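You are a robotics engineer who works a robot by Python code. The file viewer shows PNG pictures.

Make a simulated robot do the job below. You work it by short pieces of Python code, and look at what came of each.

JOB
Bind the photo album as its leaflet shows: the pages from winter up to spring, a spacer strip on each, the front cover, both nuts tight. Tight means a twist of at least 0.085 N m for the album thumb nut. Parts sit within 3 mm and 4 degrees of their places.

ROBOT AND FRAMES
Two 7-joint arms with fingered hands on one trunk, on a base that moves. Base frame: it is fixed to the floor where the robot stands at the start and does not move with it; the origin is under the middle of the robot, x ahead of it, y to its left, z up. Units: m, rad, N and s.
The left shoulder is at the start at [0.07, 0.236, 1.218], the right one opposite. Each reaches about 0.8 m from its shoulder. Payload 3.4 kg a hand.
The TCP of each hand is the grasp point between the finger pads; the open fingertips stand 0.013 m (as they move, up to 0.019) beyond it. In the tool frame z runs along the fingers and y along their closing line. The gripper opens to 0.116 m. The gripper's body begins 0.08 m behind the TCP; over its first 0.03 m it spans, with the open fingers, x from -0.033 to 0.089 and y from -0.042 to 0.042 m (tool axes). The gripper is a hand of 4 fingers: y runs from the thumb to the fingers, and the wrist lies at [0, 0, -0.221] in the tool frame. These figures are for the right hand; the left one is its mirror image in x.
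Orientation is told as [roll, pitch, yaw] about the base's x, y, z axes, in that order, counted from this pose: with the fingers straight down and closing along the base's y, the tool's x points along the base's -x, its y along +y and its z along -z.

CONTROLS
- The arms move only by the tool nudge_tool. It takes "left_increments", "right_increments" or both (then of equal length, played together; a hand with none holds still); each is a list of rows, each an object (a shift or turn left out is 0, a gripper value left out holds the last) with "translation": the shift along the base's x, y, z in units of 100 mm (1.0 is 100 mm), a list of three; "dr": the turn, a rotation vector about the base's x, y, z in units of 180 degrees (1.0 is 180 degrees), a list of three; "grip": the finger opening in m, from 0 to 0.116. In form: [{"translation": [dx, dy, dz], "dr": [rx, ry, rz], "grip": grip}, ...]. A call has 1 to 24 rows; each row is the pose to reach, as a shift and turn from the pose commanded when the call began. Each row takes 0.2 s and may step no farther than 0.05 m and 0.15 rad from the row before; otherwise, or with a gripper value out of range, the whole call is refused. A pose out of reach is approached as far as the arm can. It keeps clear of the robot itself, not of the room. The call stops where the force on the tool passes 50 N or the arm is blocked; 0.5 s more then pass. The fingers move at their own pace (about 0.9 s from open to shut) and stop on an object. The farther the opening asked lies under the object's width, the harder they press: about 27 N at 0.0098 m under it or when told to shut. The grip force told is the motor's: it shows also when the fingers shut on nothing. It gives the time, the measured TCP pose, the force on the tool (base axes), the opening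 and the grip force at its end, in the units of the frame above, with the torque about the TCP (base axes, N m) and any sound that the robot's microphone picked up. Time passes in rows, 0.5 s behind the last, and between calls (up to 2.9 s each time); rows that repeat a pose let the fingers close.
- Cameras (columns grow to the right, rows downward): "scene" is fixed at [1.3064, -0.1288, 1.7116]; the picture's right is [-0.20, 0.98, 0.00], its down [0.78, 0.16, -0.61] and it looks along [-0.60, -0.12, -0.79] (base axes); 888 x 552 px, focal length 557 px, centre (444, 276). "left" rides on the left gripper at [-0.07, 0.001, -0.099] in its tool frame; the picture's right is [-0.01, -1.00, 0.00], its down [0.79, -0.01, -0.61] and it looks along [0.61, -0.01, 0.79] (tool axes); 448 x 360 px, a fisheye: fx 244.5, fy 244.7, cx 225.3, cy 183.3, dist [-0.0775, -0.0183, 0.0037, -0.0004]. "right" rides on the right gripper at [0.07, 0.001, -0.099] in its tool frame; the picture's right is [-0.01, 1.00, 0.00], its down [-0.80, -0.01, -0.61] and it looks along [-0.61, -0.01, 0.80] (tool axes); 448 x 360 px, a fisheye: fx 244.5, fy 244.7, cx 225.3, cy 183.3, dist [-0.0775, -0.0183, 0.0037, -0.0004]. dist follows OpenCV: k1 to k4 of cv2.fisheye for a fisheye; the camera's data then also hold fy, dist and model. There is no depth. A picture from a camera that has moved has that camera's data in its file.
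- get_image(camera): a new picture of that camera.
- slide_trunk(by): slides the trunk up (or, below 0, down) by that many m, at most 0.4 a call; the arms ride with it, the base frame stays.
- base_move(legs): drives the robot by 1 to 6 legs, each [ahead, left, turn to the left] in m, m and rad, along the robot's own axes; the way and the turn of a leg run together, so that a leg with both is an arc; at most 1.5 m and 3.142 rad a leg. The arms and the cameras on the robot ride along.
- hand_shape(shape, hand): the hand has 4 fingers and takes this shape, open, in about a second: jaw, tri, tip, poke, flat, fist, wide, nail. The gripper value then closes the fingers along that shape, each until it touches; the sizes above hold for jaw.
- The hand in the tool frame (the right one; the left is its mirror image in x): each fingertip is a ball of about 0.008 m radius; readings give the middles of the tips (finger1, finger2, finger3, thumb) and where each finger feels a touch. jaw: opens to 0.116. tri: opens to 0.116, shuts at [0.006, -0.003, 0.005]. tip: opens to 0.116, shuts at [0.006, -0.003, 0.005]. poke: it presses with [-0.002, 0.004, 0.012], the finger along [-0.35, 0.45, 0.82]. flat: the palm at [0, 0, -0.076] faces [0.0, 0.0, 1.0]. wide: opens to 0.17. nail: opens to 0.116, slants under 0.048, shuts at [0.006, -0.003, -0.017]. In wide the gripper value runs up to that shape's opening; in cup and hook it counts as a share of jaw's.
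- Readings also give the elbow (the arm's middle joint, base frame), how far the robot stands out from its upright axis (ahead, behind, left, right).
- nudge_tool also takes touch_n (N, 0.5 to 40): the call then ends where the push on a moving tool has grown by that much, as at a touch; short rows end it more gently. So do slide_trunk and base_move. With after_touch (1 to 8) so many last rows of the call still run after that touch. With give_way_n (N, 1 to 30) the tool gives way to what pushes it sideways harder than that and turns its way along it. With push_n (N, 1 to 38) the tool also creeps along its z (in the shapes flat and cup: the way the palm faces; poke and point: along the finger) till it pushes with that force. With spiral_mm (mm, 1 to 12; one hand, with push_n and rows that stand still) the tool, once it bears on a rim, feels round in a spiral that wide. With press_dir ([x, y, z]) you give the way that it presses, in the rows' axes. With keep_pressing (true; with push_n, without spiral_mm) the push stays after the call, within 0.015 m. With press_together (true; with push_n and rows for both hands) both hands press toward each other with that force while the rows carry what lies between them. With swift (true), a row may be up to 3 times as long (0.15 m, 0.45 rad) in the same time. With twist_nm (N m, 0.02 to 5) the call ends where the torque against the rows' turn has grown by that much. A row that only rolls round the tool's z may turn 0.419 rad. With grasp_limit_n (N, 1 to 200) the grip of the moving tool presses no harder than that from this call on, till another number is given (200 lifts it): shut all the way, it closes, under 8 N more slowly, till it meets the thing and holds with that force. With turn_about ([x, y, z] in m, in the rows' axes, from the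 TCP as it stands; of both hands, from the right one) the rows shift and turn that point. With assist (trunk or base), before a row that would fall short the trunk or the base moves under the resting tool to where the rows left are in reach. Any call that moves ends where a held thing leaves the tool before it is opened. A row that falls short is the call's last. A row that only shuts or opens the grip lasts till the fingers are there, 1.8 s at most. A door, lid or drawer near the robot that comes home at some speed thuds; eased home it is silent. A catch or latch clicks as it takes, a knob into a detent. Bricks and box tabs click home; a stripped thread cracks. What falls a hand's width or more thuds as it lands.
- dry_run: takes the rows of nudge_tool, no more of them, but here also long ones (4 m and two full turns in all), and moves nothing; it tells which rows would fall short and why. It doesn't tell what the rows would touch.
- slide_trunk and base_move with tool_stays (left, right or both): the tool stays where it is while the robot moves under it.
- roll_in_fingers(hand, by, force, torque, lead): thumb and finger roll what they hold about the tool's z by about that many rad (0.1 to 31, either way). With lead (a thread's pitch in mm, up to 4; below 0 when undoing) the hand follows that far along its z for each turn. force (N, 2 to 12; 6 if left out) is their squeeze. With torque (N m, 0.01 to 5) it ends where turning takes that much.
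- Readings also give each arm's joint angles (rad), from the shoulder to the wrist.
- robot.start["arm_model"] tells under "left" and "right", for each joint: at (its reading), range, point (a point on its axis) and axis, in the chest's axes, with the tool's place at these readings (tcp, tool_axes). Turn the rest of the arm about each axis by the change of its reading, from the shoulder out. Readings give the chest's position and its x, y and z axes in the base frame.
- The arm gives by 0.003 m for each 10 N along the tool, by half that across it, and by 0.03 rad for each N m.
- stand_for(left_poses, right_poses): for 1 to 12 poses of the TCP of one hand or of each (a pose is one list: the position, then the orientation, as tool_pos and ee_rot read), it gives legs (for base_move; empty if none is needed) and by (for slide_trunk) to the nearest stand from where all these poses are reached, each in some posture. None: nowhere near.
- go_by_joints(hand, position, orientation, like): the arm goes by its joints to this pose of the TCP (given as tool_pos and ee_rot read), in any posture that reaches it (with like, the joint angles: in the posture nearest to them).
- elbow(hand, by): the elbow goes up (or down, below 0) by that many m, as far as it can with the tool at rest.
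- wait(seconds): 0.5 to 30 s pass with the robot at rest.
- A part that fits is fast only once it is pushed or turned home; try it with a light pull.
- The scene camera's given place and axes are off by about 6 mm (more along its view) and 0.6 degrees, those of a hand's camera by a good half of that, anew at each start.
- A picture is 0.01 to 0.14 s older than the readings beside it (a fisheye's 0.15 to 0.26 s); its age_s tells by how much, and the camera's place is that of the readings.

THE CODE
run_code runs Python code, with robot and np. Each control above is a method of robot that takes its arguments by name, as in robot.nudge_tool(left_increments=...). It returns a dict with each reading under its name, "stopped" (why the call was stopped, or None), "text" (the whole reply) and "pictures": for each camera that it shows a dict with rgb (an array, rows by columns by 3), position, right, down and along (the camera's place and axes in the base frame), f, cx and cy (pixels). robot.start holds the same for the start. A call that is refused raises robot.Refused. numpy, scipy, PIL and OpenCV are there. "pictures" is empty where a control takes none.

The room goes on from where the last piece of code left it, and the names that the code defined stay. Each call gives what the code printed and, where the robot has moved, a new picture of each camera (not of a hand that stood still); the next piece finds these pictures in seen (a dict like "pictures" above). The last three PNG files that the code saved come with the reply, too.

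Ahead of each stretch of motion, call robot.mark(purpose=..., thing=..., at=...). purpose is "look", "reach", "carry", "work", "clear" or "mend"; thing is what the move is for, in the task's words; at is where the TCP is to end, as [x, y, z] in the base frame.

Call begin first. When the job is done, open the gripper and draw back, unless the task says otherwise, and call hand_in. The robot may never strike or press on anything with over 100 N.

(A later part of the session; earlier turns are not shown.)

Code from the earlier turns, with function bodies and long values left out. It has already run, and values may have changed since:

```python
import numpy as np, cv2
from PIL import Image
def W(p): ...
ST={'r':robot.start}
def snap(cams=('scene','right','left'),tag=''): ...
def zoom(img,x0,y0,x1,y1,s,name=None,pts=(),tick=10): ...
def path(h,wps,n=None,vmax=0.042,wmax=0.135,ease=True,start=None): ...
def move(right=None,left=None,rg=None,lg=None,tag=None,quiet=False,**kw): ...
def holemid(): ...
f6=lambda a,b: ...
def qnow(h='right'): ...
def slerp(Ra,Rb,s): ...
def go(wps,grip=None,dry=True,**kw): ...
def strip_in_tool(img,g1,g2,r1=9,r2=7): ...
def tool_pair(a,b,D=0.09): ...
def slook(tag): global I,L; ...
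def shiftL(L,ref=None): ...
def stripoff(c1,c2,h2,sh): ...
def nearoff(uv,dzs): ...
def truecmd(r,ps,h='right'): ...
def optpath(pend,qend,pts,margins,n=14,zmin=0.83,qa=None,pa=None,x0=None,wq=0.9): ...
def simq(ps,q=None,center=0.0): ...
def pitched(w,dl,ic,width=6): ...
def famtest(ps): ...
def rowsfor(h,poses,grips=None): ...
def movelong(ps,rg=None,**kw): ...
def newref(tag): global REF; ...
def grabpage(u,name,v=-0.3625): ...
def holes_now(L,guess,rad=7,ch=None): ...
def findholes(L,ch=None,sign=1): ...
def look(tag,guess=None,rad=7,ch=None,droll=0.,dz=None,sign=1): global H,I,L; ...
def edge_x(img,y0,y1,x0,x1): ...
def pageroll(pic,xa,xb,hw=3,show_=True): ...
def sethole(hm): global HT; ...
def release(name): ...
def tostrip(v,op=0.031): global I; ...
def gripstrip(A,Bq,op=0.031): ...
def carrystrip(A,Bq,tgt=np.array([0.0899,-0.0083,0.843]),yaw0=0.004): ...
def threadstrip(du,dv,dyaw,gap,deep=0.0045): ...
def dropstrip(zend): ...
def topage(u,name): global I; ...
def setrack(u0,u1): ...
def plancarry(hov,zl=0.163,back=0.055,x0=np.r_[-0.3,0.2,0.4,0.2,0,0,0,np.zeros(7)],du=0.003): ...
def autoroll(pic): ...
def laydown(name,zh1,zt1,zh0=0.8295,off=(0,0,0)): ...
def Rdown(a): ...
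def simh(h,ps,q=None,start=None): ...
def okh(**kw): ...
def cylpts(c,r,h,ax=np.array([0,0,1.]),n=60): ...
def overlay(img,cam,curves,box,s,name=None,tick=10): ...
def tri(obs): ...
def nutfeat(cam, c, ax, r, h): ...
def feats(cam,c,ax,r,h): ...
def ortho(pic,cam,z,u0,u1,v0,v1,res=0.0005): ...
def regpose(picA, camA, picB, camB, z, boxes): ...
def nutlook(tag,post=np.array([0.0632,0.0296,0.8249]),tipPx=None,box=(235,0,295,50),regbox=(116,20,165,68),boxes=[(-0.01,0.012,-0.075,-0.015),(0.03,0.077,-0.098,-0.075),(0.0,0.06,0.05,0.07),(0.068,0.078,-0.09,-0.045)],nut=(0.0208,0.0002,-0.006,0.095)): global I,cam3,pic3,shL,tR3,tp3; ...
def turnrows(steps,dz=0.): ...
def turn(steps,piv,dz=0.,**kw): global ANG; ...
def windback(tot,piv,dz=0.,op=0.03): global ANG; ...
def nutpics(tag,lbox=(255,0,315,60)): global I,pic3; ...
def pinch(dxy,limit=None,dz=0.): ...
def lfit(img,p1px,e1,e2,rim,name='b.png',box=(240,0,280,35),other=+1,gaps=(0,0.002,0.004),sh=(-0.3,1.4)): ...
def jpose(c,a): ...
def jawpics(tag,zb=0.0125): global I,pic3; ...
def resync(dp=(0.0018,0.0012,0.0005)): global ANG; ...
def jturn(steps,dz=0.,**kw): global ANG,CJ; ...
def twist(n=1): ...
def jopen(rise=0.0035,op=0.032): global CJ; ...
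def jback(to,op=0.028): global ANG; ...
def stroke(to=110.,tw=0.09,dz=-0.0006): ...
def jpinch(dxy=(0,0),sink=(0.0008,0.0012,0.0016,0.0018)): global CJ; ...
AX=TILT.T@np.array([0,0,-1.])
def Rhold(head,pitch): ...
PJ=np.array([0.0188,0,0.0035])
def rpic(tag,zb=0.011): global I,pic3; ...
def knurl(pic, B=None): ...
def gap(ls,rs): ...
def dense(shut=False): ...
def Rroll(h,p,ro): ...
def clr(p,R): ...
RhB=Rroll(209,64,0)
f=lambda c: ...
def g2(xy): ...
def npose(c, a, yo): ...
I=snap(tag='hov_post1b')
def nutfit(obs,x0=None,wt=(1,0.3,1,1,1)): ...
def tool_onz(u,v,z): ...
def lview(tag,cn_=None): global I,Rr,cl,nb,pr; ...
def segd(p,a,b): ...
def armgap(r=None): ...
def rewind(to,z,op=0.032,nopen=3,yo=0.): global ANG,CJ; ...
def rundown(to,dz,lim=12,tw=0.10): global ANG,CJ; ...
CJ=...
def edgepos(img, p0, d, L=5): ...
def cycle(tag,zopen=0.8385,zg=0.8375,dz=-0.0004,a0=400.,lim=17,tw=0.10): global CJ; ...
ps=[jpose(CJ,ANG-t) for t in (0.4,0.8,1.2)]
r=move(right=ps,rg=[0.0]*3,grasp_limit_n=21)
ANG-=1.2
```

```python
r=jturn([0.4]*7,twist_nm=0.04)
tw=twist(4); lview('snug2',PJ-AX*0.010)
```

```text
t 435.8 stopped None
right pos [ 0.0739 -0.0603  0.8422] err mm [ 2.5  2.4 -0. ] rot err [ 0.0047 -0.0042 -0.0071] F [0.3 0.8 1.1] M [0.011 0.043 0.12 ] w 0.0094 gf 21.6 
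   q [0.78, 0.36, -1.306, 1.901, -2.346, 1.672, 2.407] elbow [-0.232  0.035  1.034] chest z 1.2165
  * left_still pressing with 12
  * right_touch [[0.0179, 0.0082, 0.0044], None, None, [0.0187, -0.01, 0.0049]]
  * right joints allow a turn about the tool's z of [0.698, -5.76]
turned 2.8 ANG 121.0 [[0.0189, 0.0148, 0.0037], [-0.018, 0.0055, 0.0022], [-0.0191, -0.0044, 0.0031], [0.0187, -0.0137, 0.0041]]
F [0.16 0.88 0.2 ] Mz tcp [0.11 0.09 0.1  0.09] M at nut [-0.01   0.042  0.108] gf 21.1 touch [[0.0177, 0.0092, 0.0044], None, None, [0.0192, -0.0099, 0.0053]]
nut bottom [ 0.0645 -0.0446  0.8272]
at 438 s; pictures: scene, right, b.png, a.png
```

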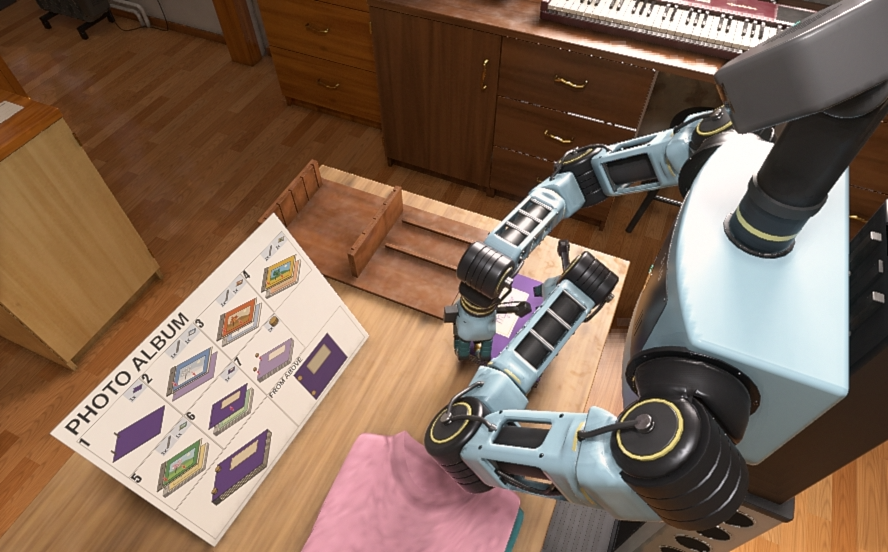

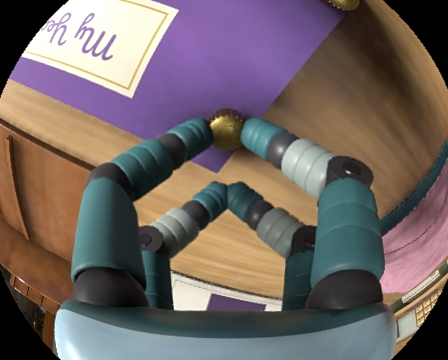

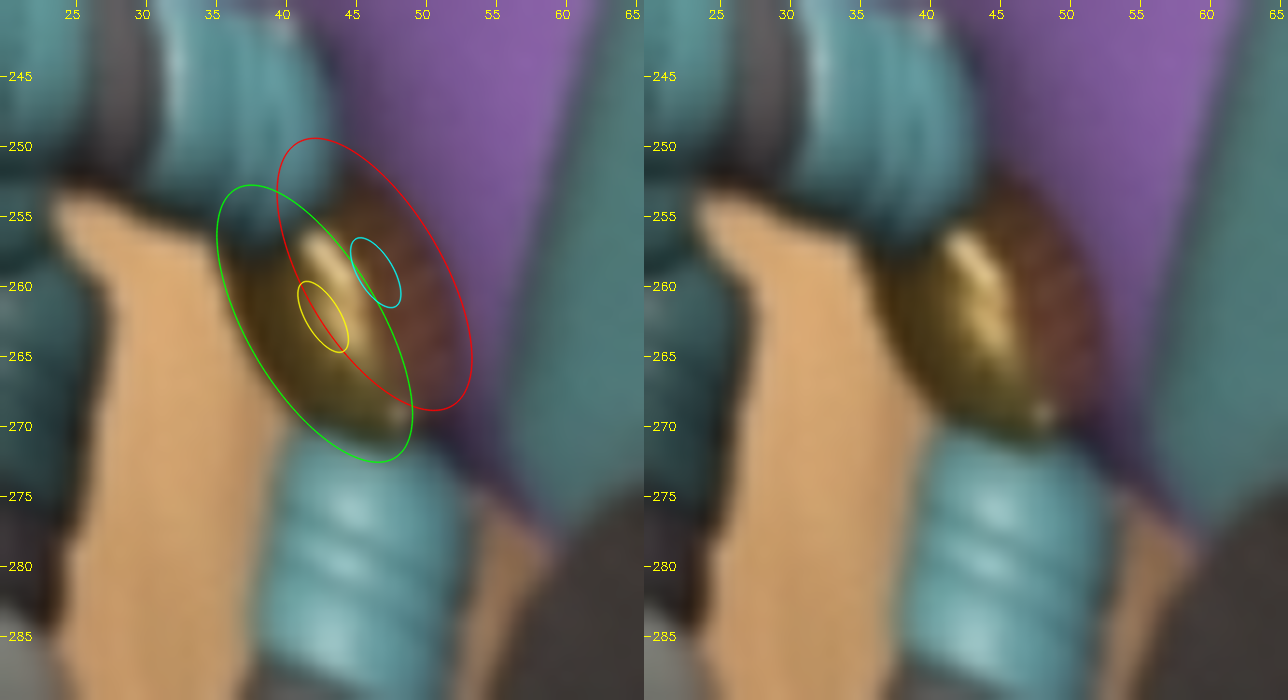

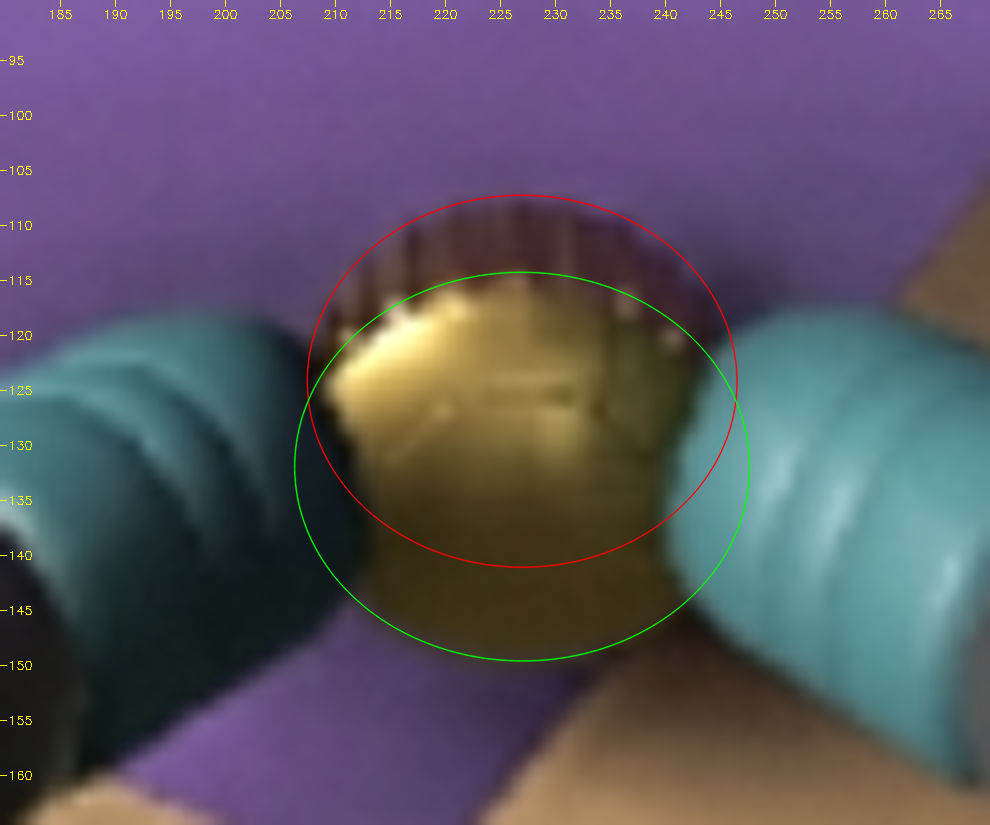

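```python
robot.mark(purpose='work',thing='second album thumb nut (turn it tight)',at=W(jpose(CJ,300)[0]).tolist())
r=rewind(380.,0.8385,nopen=3)
if r is not None and not r['stopped'] and r['right_width']>0.025:
    rpic('rew6',0.0105); Image.open('a.png').save('c.png')
    s=0.0010; ps=[jpose(CJ-[0,0,z],ANG) for z in (s*0.5,s,s)]
    r=move(right=ps,rg=[0.0]*3,grasp_limit_n=19); CJ=CJ-[0,0,s]; print(r['right_fingertips'])
    r=jturn([1.5,2.5]+[3]*8,twist_nm=0.14)
    tw=twist(3); lview('turn7a',PJ-AX*0.0105)
```

```text
t 442.2 stopped None
right pos [ 0.0462 -0.0512  0.8424] err mm [ 1.7  2.1 -1.2] rot err [-0.0051 -0.0006 -0.0074] F [-0.9  0.2 -0.3] M [-0.005 -0.022 -0.02 ] w 0.0285 gf 0.2 
   q [1.363, 0.353, -1.861, 1.909, -1.916, 1.384, -1.847] elbow [-0.23  -0.031  1.154] chest z 1.2164
  * left_still pressing with 12
  * right joints allow a turn about the tool's z of [5.061, -1.222]
[[0.0196, 0.0218, 0.0041], [-0.0188, 0.0223, 0.0052], [-0.0182, -0.0213, 0.0049], [0.0175, -0.0221, 0.0038]]
t 444.1 stopped None
right pos [ 0.0444 -0.0522  0.8421] err mm [-0.1  1.  -0.5] rot err [-0.0053 -0.0028 -0.0123] F [-1.  -0.4  0.3] M [-0.009  0.039 -0.02 ] w 0.0086 gf 19.2 
   q [1.36, 0.353, -1.862, 1.909, -1.92, 1.381, -1.845] elbow [-0.23  -0.033  1.151] chest z 1.2164
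  * left_still pressing with 12
  * right_touch [[0.0192, 0.0096, 0.0035], None, None, [0.0178, -0.0091, 0.0042]]
  * right joints allow a turn about the tool's z of [4.887, -1.222]
[[0.0187, 0.0149, 0.0035], [-0.0199, 0.005, 0.0046], [-0.0195, -0.0058, 0.0052], [0.0177, -0.015, 0.0038]]
t 447.3 stopped None
right pos [ 0.0438 -0.0421  0.8421] err mm [ 0.3  2.3 -0.5] rot err [-0.0062  0.0061 -0.0017] F [-4.  -0.7  0.2] M [-0.011  0.049  0.11 ] w 0.0091 gf 18.9 
   q [1.309, 0.36, -1.813, 1.904, -1.911, 1.436, -1.386] elbow [-0.23  -0.028  1.144] chest z 1.2161
  * left_still pressing with 12
  * right_touch [[0.019, 0.0096, 0.0041], None, None, [0.0195, -0.0092, 0.0033]]
  * right joints allow a turn about the tool's z of [4.538, -1.571]
turned 28.0 ANG 352.0 [[0.0193, 0.0133, 0.0041], [-0.019, 0.0041, 0.005], [-0.0195, -0.0047, 0.0037], [0.018, -0.0135, 0.0031]]
F [-3.87  0.29  0.07] Mz tcp [0.13 0.08 0.09] M at nut [0.007 0.021 0.105] gf 18.9 touch [[0.0192, 0.0086, 0.0037], None, None, [0.0192, -0.0092, 0.0028]]
nut bottom [ 0.0621 -0.0448  0.8263]
at 449 s; pictures: scene, right, c.png, b.png, a.png
```

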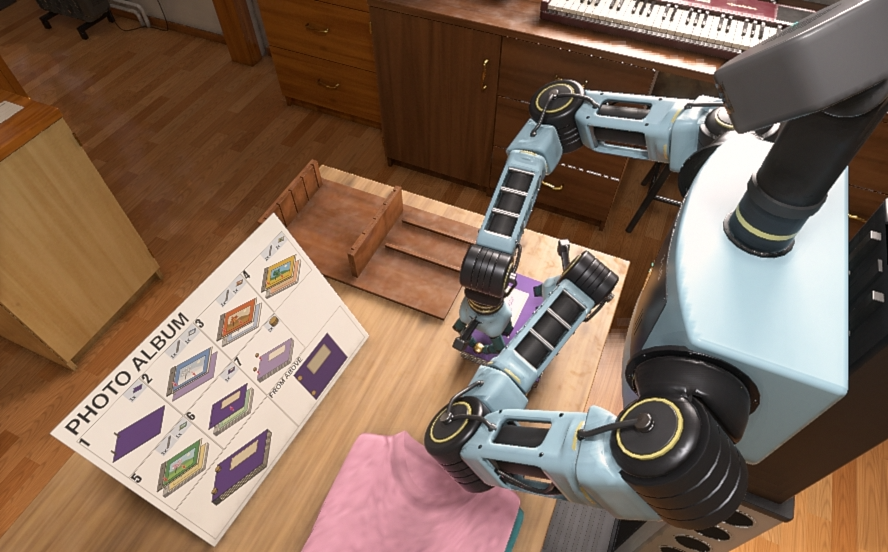

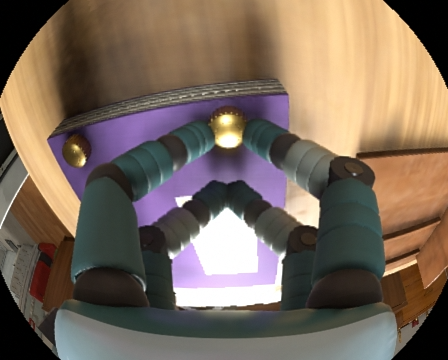

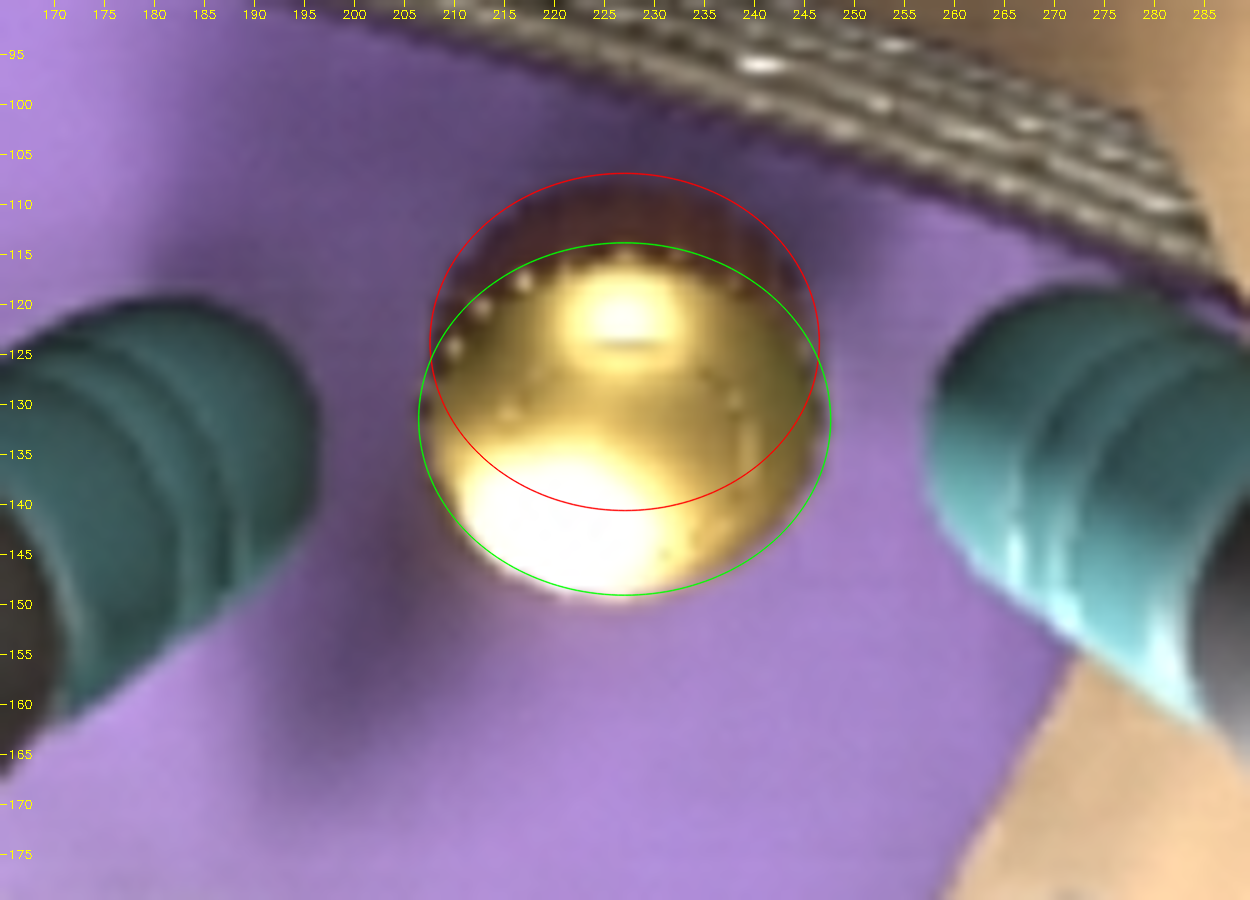

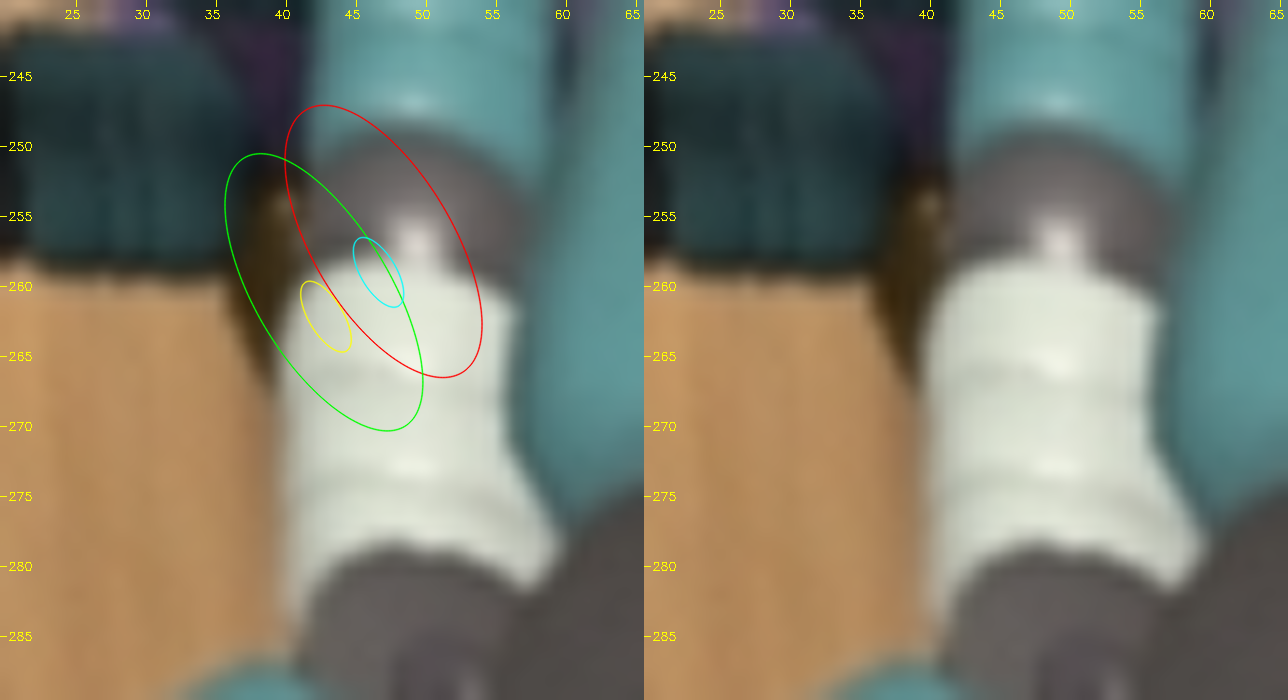

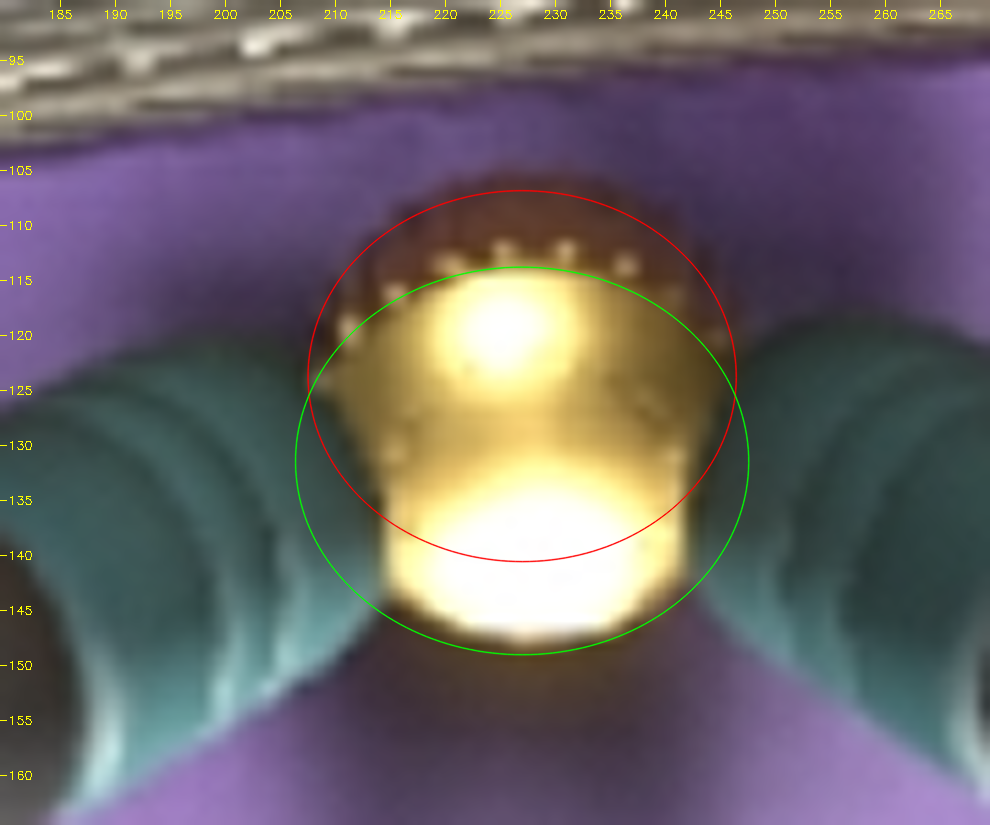

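```python
CJ=CJ+Rdown(ANG)@np.array([0.0006,0,0])
ps=[jpose(CJ+[0,0,z],ANG) for z in (0.0001,0.0003,0.0006)]
r=move(right=ps,rg=[0.028]*3); CJ=CJ+[0,0,0.0006]; print(r['right_fingertips'])
rpic('regrip7',0.011); zoom(I['right']['rgb'],165,90,290,180,10,'b.png',tick=5); print(CJ)
```

```text
t 450.2 stopped None
right pos [ 0.0462 -0.0409  0.8418] err mm [ 2.1  3.5 -1.4] rot err [-0.007   0.0072 -0.0046] F [-0.4  0.  -0.4] M [ 0.041 -0.001 -0.01 ] w 0.0278 gf 0.1 
   q [1.309, 0.356, -1.812, 1.904, -1.911, 1.436, -1.381] elbow [-0.225 -0.026  1.139] chest z 1.2151
  * left_still pressing with 12
  * right joints allow a turn about the tool's z of [4.538, -1.571]
[[0.0182, 0.0222, 0.0035], [-0.0194, 0.0216, 0.0044], [-0.0183, -0.022, 0.0049], [0.0188, -0.0219, 0.0055]]
[ 0.0624 -0.047   0.8381]
at 450 s; pictures: scene, right, a.png, b.png
```

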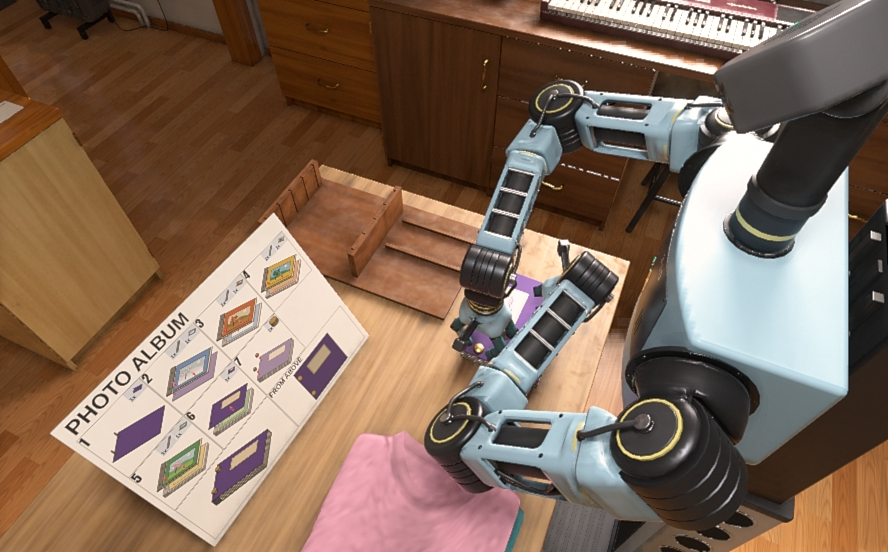

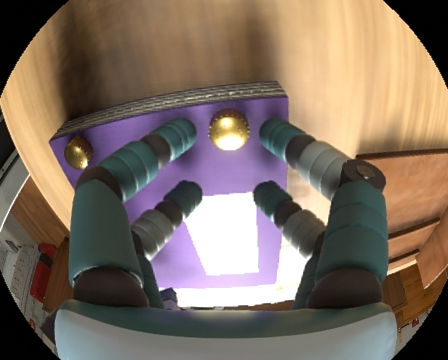

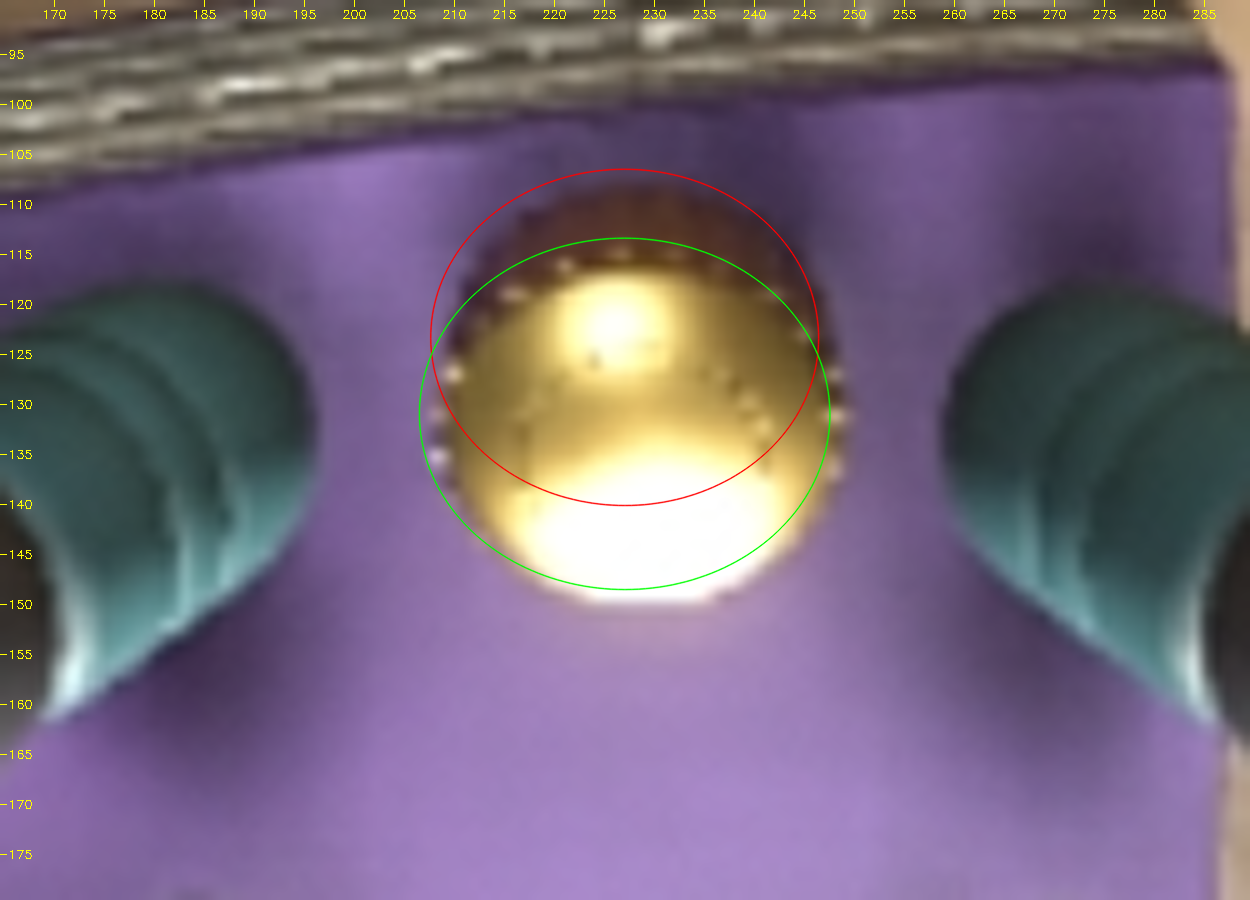

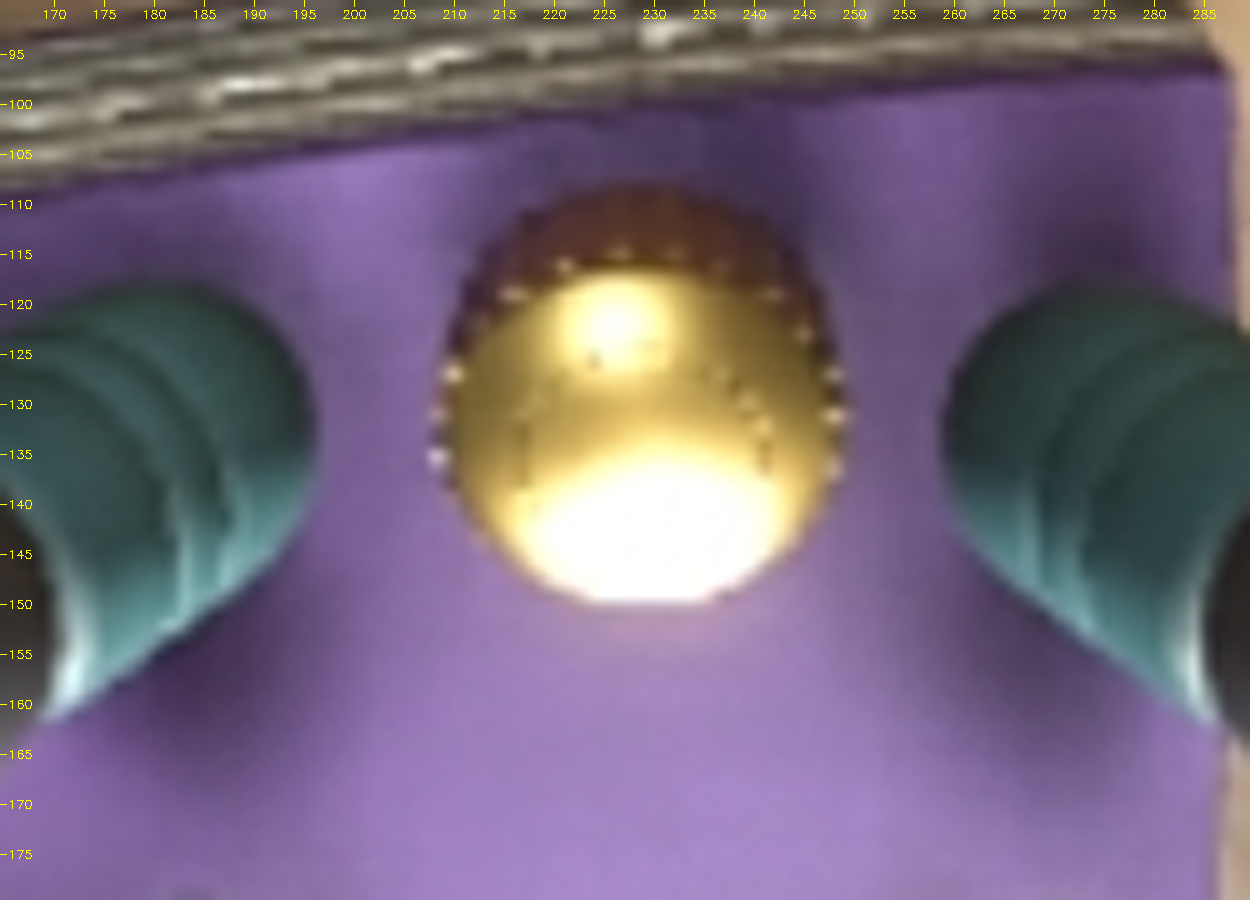

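```python
CJ=CJ+Rdown(ANG)@np.array([0.0004,0,0])
ps=[jpose(CJ-[0,0,z],ANG) for z in (0.0004,0.0008,0.0011,0.0011)]
r=move(right=ps,rg=[0.0]*4,grasp_limit_n=200); CJ=CJ-[0,0,0.0011]; print(r['right_fingertips'])
tw0=twist(2); rpic('pinch8',0.0105)
```

```text
t 452.1 stopped None
right pos [ 0.0473 -0.0424  0.8419] err mm [ 2.7  2.1 -0.2] rot err [-0.007   0.0072 -0.0046] F [-0.5  0.3  0. ] M [-0.065  0.016 -0.03 ] w 0.011 gf 27.5 
   q [1.307, 0.354, -1.813, 1.901, -1.913, 1.435, -1.381] elbow [-0.229 -0.028  1.14 ] chest z 1.2151
  * left_still pressing with 12
  * right_touch [[0.0191, 0.0098, 0.0049], None, None, [0.0193, -0.0083, 0.0027]]
  * right joints allow a turn about the tool's z of [4.538, -1.571]
[[0.0186, 0.0136, 0.0034], [-0.0185, 0.0052, 0.0043], [-0.0194, -0.0036, 0.0043], [0.0189, -0.0134, 0.0033]]
F [-0.38  0.49  0.08] Mz tcp [-0.06 -0.03] M at nut [-0.036 -0.008 -0.053] gf 27.0 touch [[0.0191, 0.0099, 0.0036], None, None, [0.0194, -0.008, 0.003]]
at 453 s; pictures: scene, right, a.png
```

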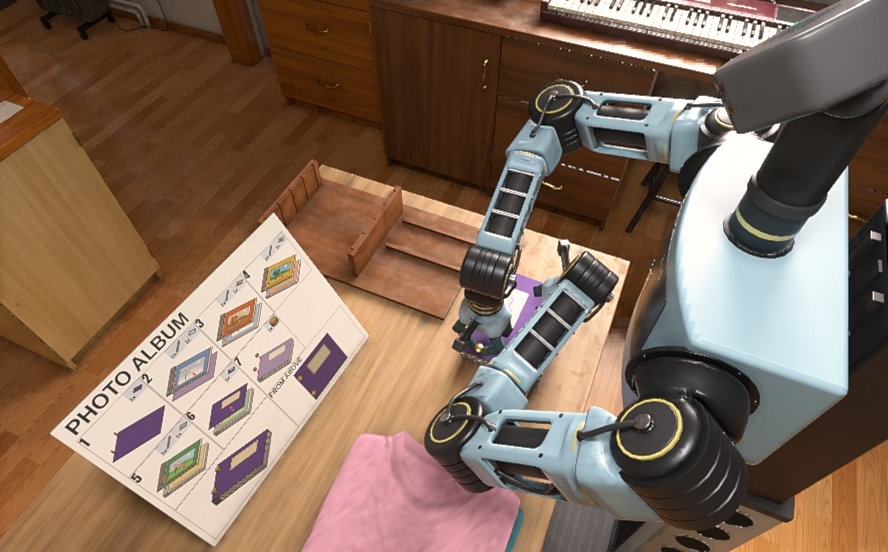

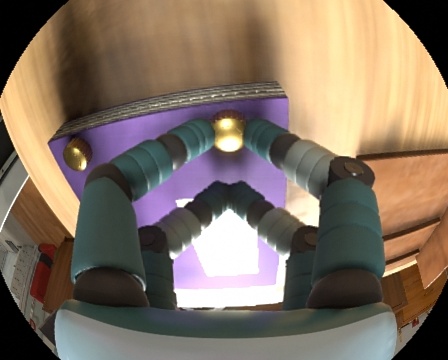

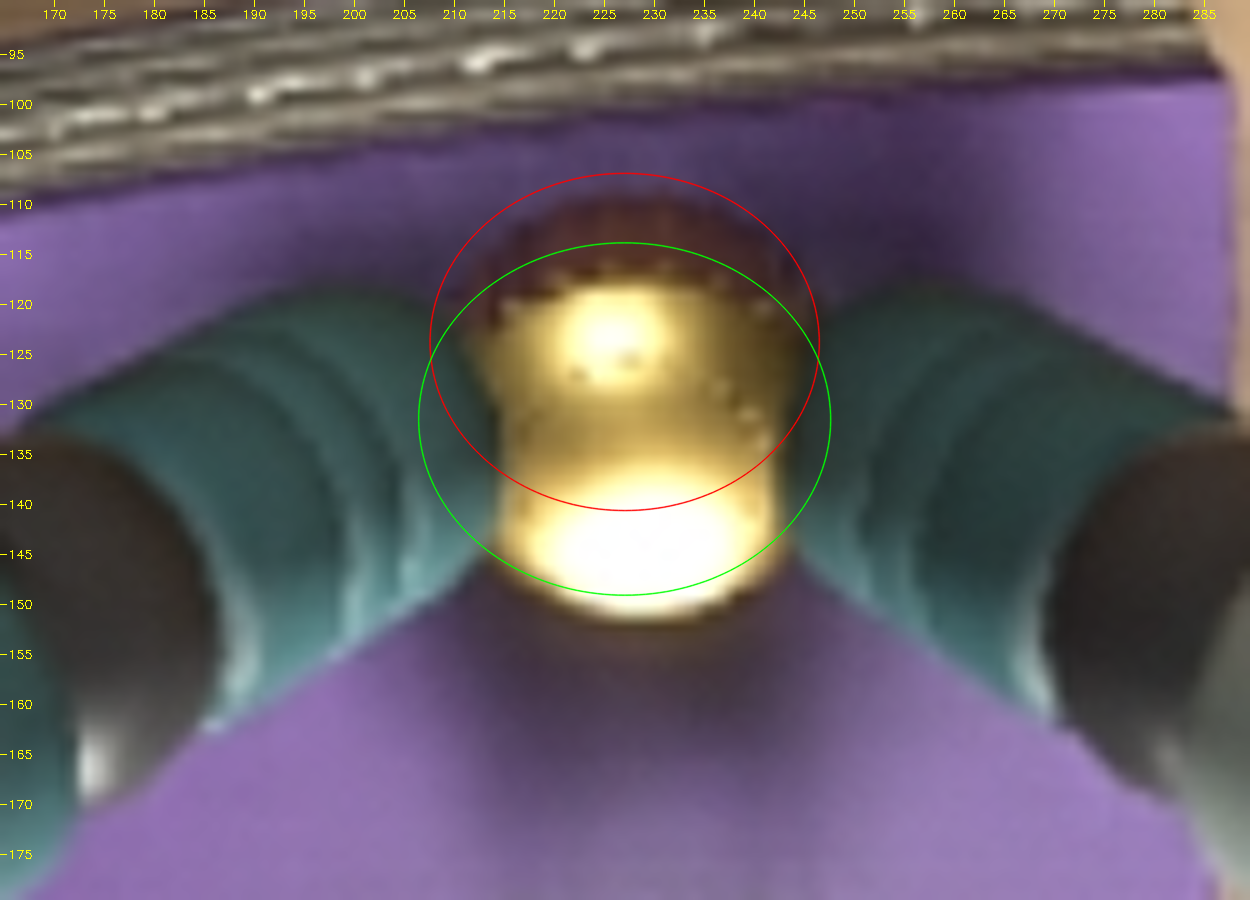

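```python
r=jturn([0.6]*18,twist_nm=0.19)
tw=twist(4); rpic('final8',0.0105)
```

```text
t 458.0 stopped None
right pos [ 0.0469 -0.0384  0.8422] err mm [1.5 2.7 0.1] rot err [-0.0034  0.0023  0.0015] F [ 1.  -0.9 -0.6] M [ 0.031 -0.044  0.1  ] w 0.0111 gf 26.8 
   q [1.286, 0.363, -1.792, 1.902, -1.908, 1.445, -1.211] elbow [-0.229 -0.028  1.135] chest z 1.2151
  * left_still pressing with 12
  * right_touch [[0.0182, 0.0106, 0.0043], None, None, [0.0178, -0.0078, 0.0033]]
  * right joints allow a turn about the tool's z of [4.363, -1.745]
turned 10.8 ANG 341.2 [[0.0186, 0.0136, 0.0034], [-0.0185, 0.0052, 0.0043], [-0.0194, -0.0036, 0.0043], [0.0171, -0.0132, 0.0036]]
F [ 1.3  -0.98 -0.  ] Mz tcp [0.17 0.14 0.15 0.12] M at nut [-0.004  0.012  0.154] gf 27.0 touch [[0.0176, 0.0096, 0.0041], None, None, [0.018, -0.0091, 0.0031]]
at 460 s; pictures: scene, right, a.png
```

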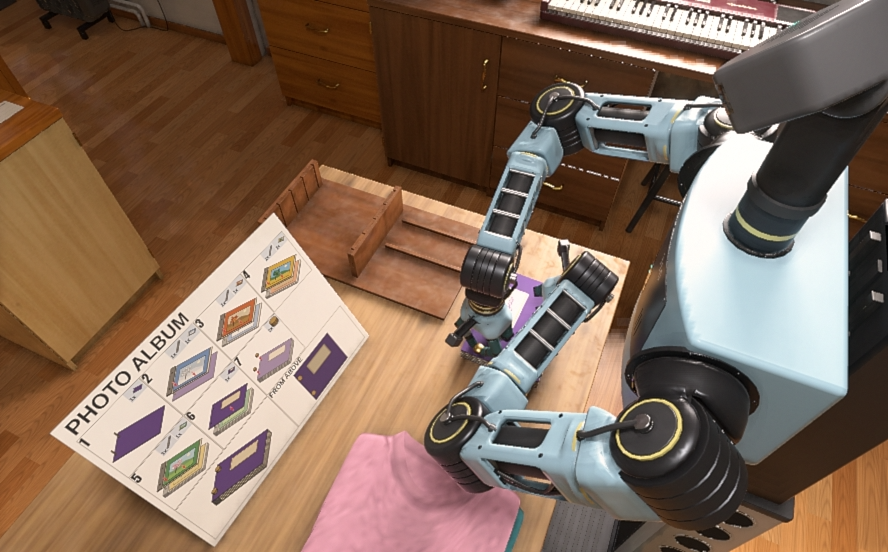

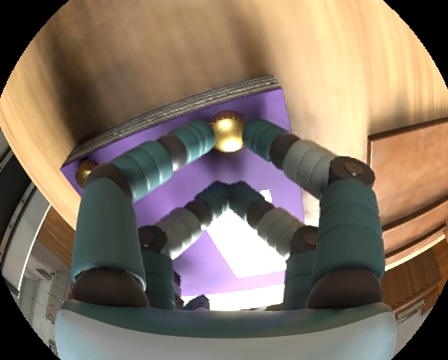

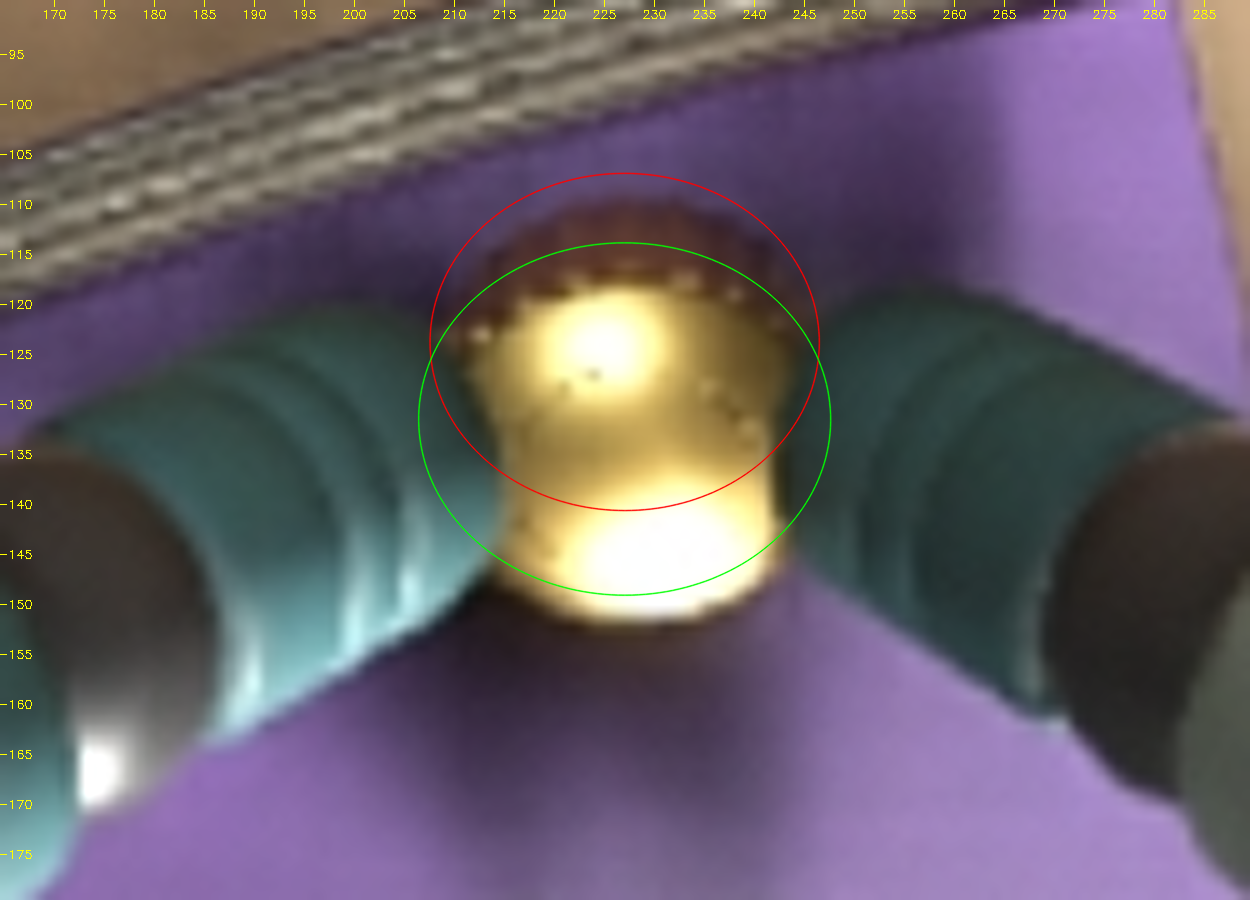

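```python
start_r=jpose(CJ+[0,0,0.0035],ANG)
rs=path('right',[jpose([0.062,-0.049,0.875],ANG),jpose([0.02,-0.12,0.94],325),jpose([-0.09,-0.15,0.975],305),jpose([-0.19,-0.08,0.99],290)],n=18,start=start_r)
ls=path('left',[((-0.078,0.050,0.868),RhB),((-0.04,0.04,0.895),Rhold(204,62)),((0.04,0.015,0.905),Rhold(195,58)),((0.15,-0.02,0.91),Rhold(180,52)),((0.21,-0.03,0.915),Rhold(176,50))],n=18)
print(okh(right=rs,left=ls)); print(gap(ls,rs))
for (a,_),(b,_) in zip(rs,ls): print(a.round(3),b.round(3))
print(simh('left',ls)[[0,4,8,12,15,-1]].round(2))
```

```text
ok
[0.049, 0.045, 0.036, 0.037, 0.038, 0.034, 0.04, 0.062, 0.077, 0.102, 0.132, 0.164, 0.197, 0.228, 0.255, 0.283, 0.312, 0.323]
[ 0.045 -0.041  0.859] [-0.078  0.05   0.856]
[ 0.044 -0.043  0.881] [-0.075  0.049  0.875]
[ 0.04  -0.054  0.9  ] [-0.06   0.045  0.887]
[ 0.033 -0.069  0.915] [-0.042  0.041  0.894]
[ 0.024 -0.086  0.927] [-0.024  0.035  0.898]
[ 0.013 -0.102  0.938] [-0.005  0.029  0.901]
[-0.001 -0.113  0.949] [0.013 0.024 0.903]
[-0.019 -0.12   0.958] [0.032 0.018 0.904]
[-0.04  -0.126  0.965] [0.051 0.012 0.906]
[-0.061 -0.131  0.971] [0.069 0.005 0.907]
[-0.083 -0.134  0.976] [ 0.088 -0.001  0.907]
[-0.104 -0.135  0.981] [ 0.106 -0.008  0.908]
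[-0.126 -0.13   0.985] [ 0.125 -0.014  0.909]
[-0.145 -0.118  0.989] [ 0.144 -0.019  0.91 ]
[-0.162 -0.104  0.992] [ 0.164 -0.023  0.911]
[-0.177 -0.088  0.994] [ 0.183 -0.026  0.912]
[-0.191 -0.07   0.995] [ 0.202 -0.029  0.914]
[-0.196 -0.063  0.995] [ 0.21  -0.03   0.915]
[[ 0.81  0.06 -1.65  1.95 -2.64  1.42 -0.77  0.  ]
 [ 0.89  0.31 -1.57  2.22 -2.52  1.38 -0.92  0.  ]
 [ 0.95  0.71 -1.53  2.38 -2.34  1.11 -1.24  0.  ]
 [ 1.01  1.07 -1.51  2.36 -1.91  0.84 -1.84  0.  ]
 [ 1.02  1.27 -1.48  2.29 -1.52  0.81 -2.34  0.  ]
 [ 1.01  1.34 -1.46  2.26 -1.37  0.84 -2.54  0.  ]]
at 460 s; pictures: scene
```

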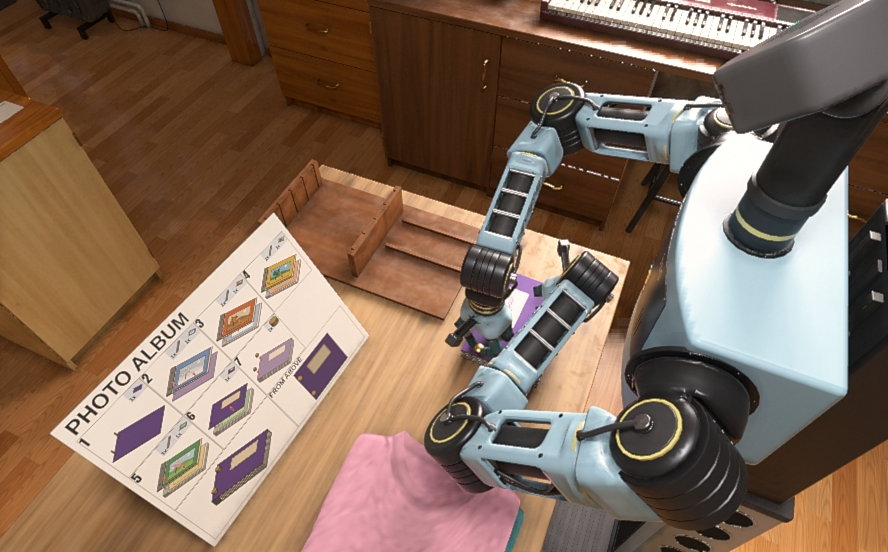

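```python
rs=path('right',[jpose([0.062,-0.050,0.875],ANG),jpose([0.025,-0.125,0.935],325),jpose([-0.08,-0.15,0.975],305),jpose([-0.19,-0.09,0.99],290)],n=20,start=start_r)
l0=[(np.array([-0.078,0.050,z]),RhB) for z in (0.848,0.854,0.861,0.868)]
ls=l0+path('left',[((-0.066,0.048,0.884),Rhold(208,64)),((-0.03,0.038,0.896),Rhold(203,61)),((0.04,0.015,0.903),Rhold(195,58)),((0.15,-0.015,0.905),Rhold(180,52)),((0.21,-0.02,0.905),Rhold(178,48))],n=16,start=l0[-1])
t=okh(right=rs,left=ls); g=gap(ls,rs); print(t,g)
if t=='ok' and min(g)>0.042:
    robot.mark(purpose='clear',thing='second album thumb nut and album cover',at=W(rs[-1][0]).tolist())
    r=jopen(0.0035); ft=np.array(r['right_fingertips'])
    if ft[0,1]>0.0195 and ft[3,1]<-0.0195 and not r['stopped']:
        r=move(right=rs,left=ls,rg=[None]*9+list(np.linspace(0.036,0.08,11)),lg=[None]*11+list(np.linspace(0.008,0.07,9)))
        I=snap(tag='end'); zoom(I['left']['rgb'],120,0,380,130,5,'a.png'); zoom(I['scene']['rgb'],440,255,600,400,6,'b.png')
```

```text
ok [0.046, 0.043, 0.046, 0.055, 0.063, 0.068, 0.061, 0.052, 0.054, 0.071, 0.092, 0.112, 0.139, 0.167, 0.198, 0.229, 0.258, 0.287, 0.317, 0.329]
t 462.1 stopped None
right pos [ 0.047  -0.0392  0.8453] err mm [ 1.6  1.9 -0.3] rot err [-0.011  -0.0014 -0.008 ] F [ 0.9  0.  -0.3] M [ 0.012 -0.008  0.02 ] w 0.0322 gf 0.0 
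   q [1.292, 0.368, -1.787, 1.913, -1.909, 1.449, -1.199] elbow [-0.234 -0.028  1.136] chest z 1.2151
  * left_still pressing with 12
  * right joints allow a turn about the tool's z of [4.363, -1.745]
[[0.0186, 0.0233, 0.0031], [-0.0188, 0.0245, 0.0047], [-0.0188, -0.0238, 0.0053], [0.0188, -0.0245, 0.0048]]
t 466.6 stopped None
right pos [-0.1932 -0.0721  0.9948] err mm [ 3.1  0.5 -0.3] rot err [-0.0075  0.0037 -0.0107] F [ 0.2  1.3 -0.5] M [-0.029 -0.007 -0.01 ] w 0.08 gf 0.1 
   q [1.477, 1.272, -1.47, 2.203, -1.548, 1.665, -0.979] elbow [-0.41   0.12   1.211] chest z 1.2151
left pos [ 0.211  -0.0174  0.9053] err mm [1.  2.6 0.3] rot err [-0.0019  0.008  -0.    ] F [-0.   1.   0.4] M [ 0.007 -0.029 -0.01 ] w 0.0691 gf 0.0 
   q [0.993, 1.401, -1.525, 2.29, -1.353, 0.733, -2.599] elbow [0.578 0.162 1.178] chest z 1.2151
  * left joints allow a turn about the tool's z of [0.349, -5.585]
  * right joints allow a turn about the tool's z of [3.84, -1.92]
at 467 s; pictures: scene, right, left, a.png, b.png
```

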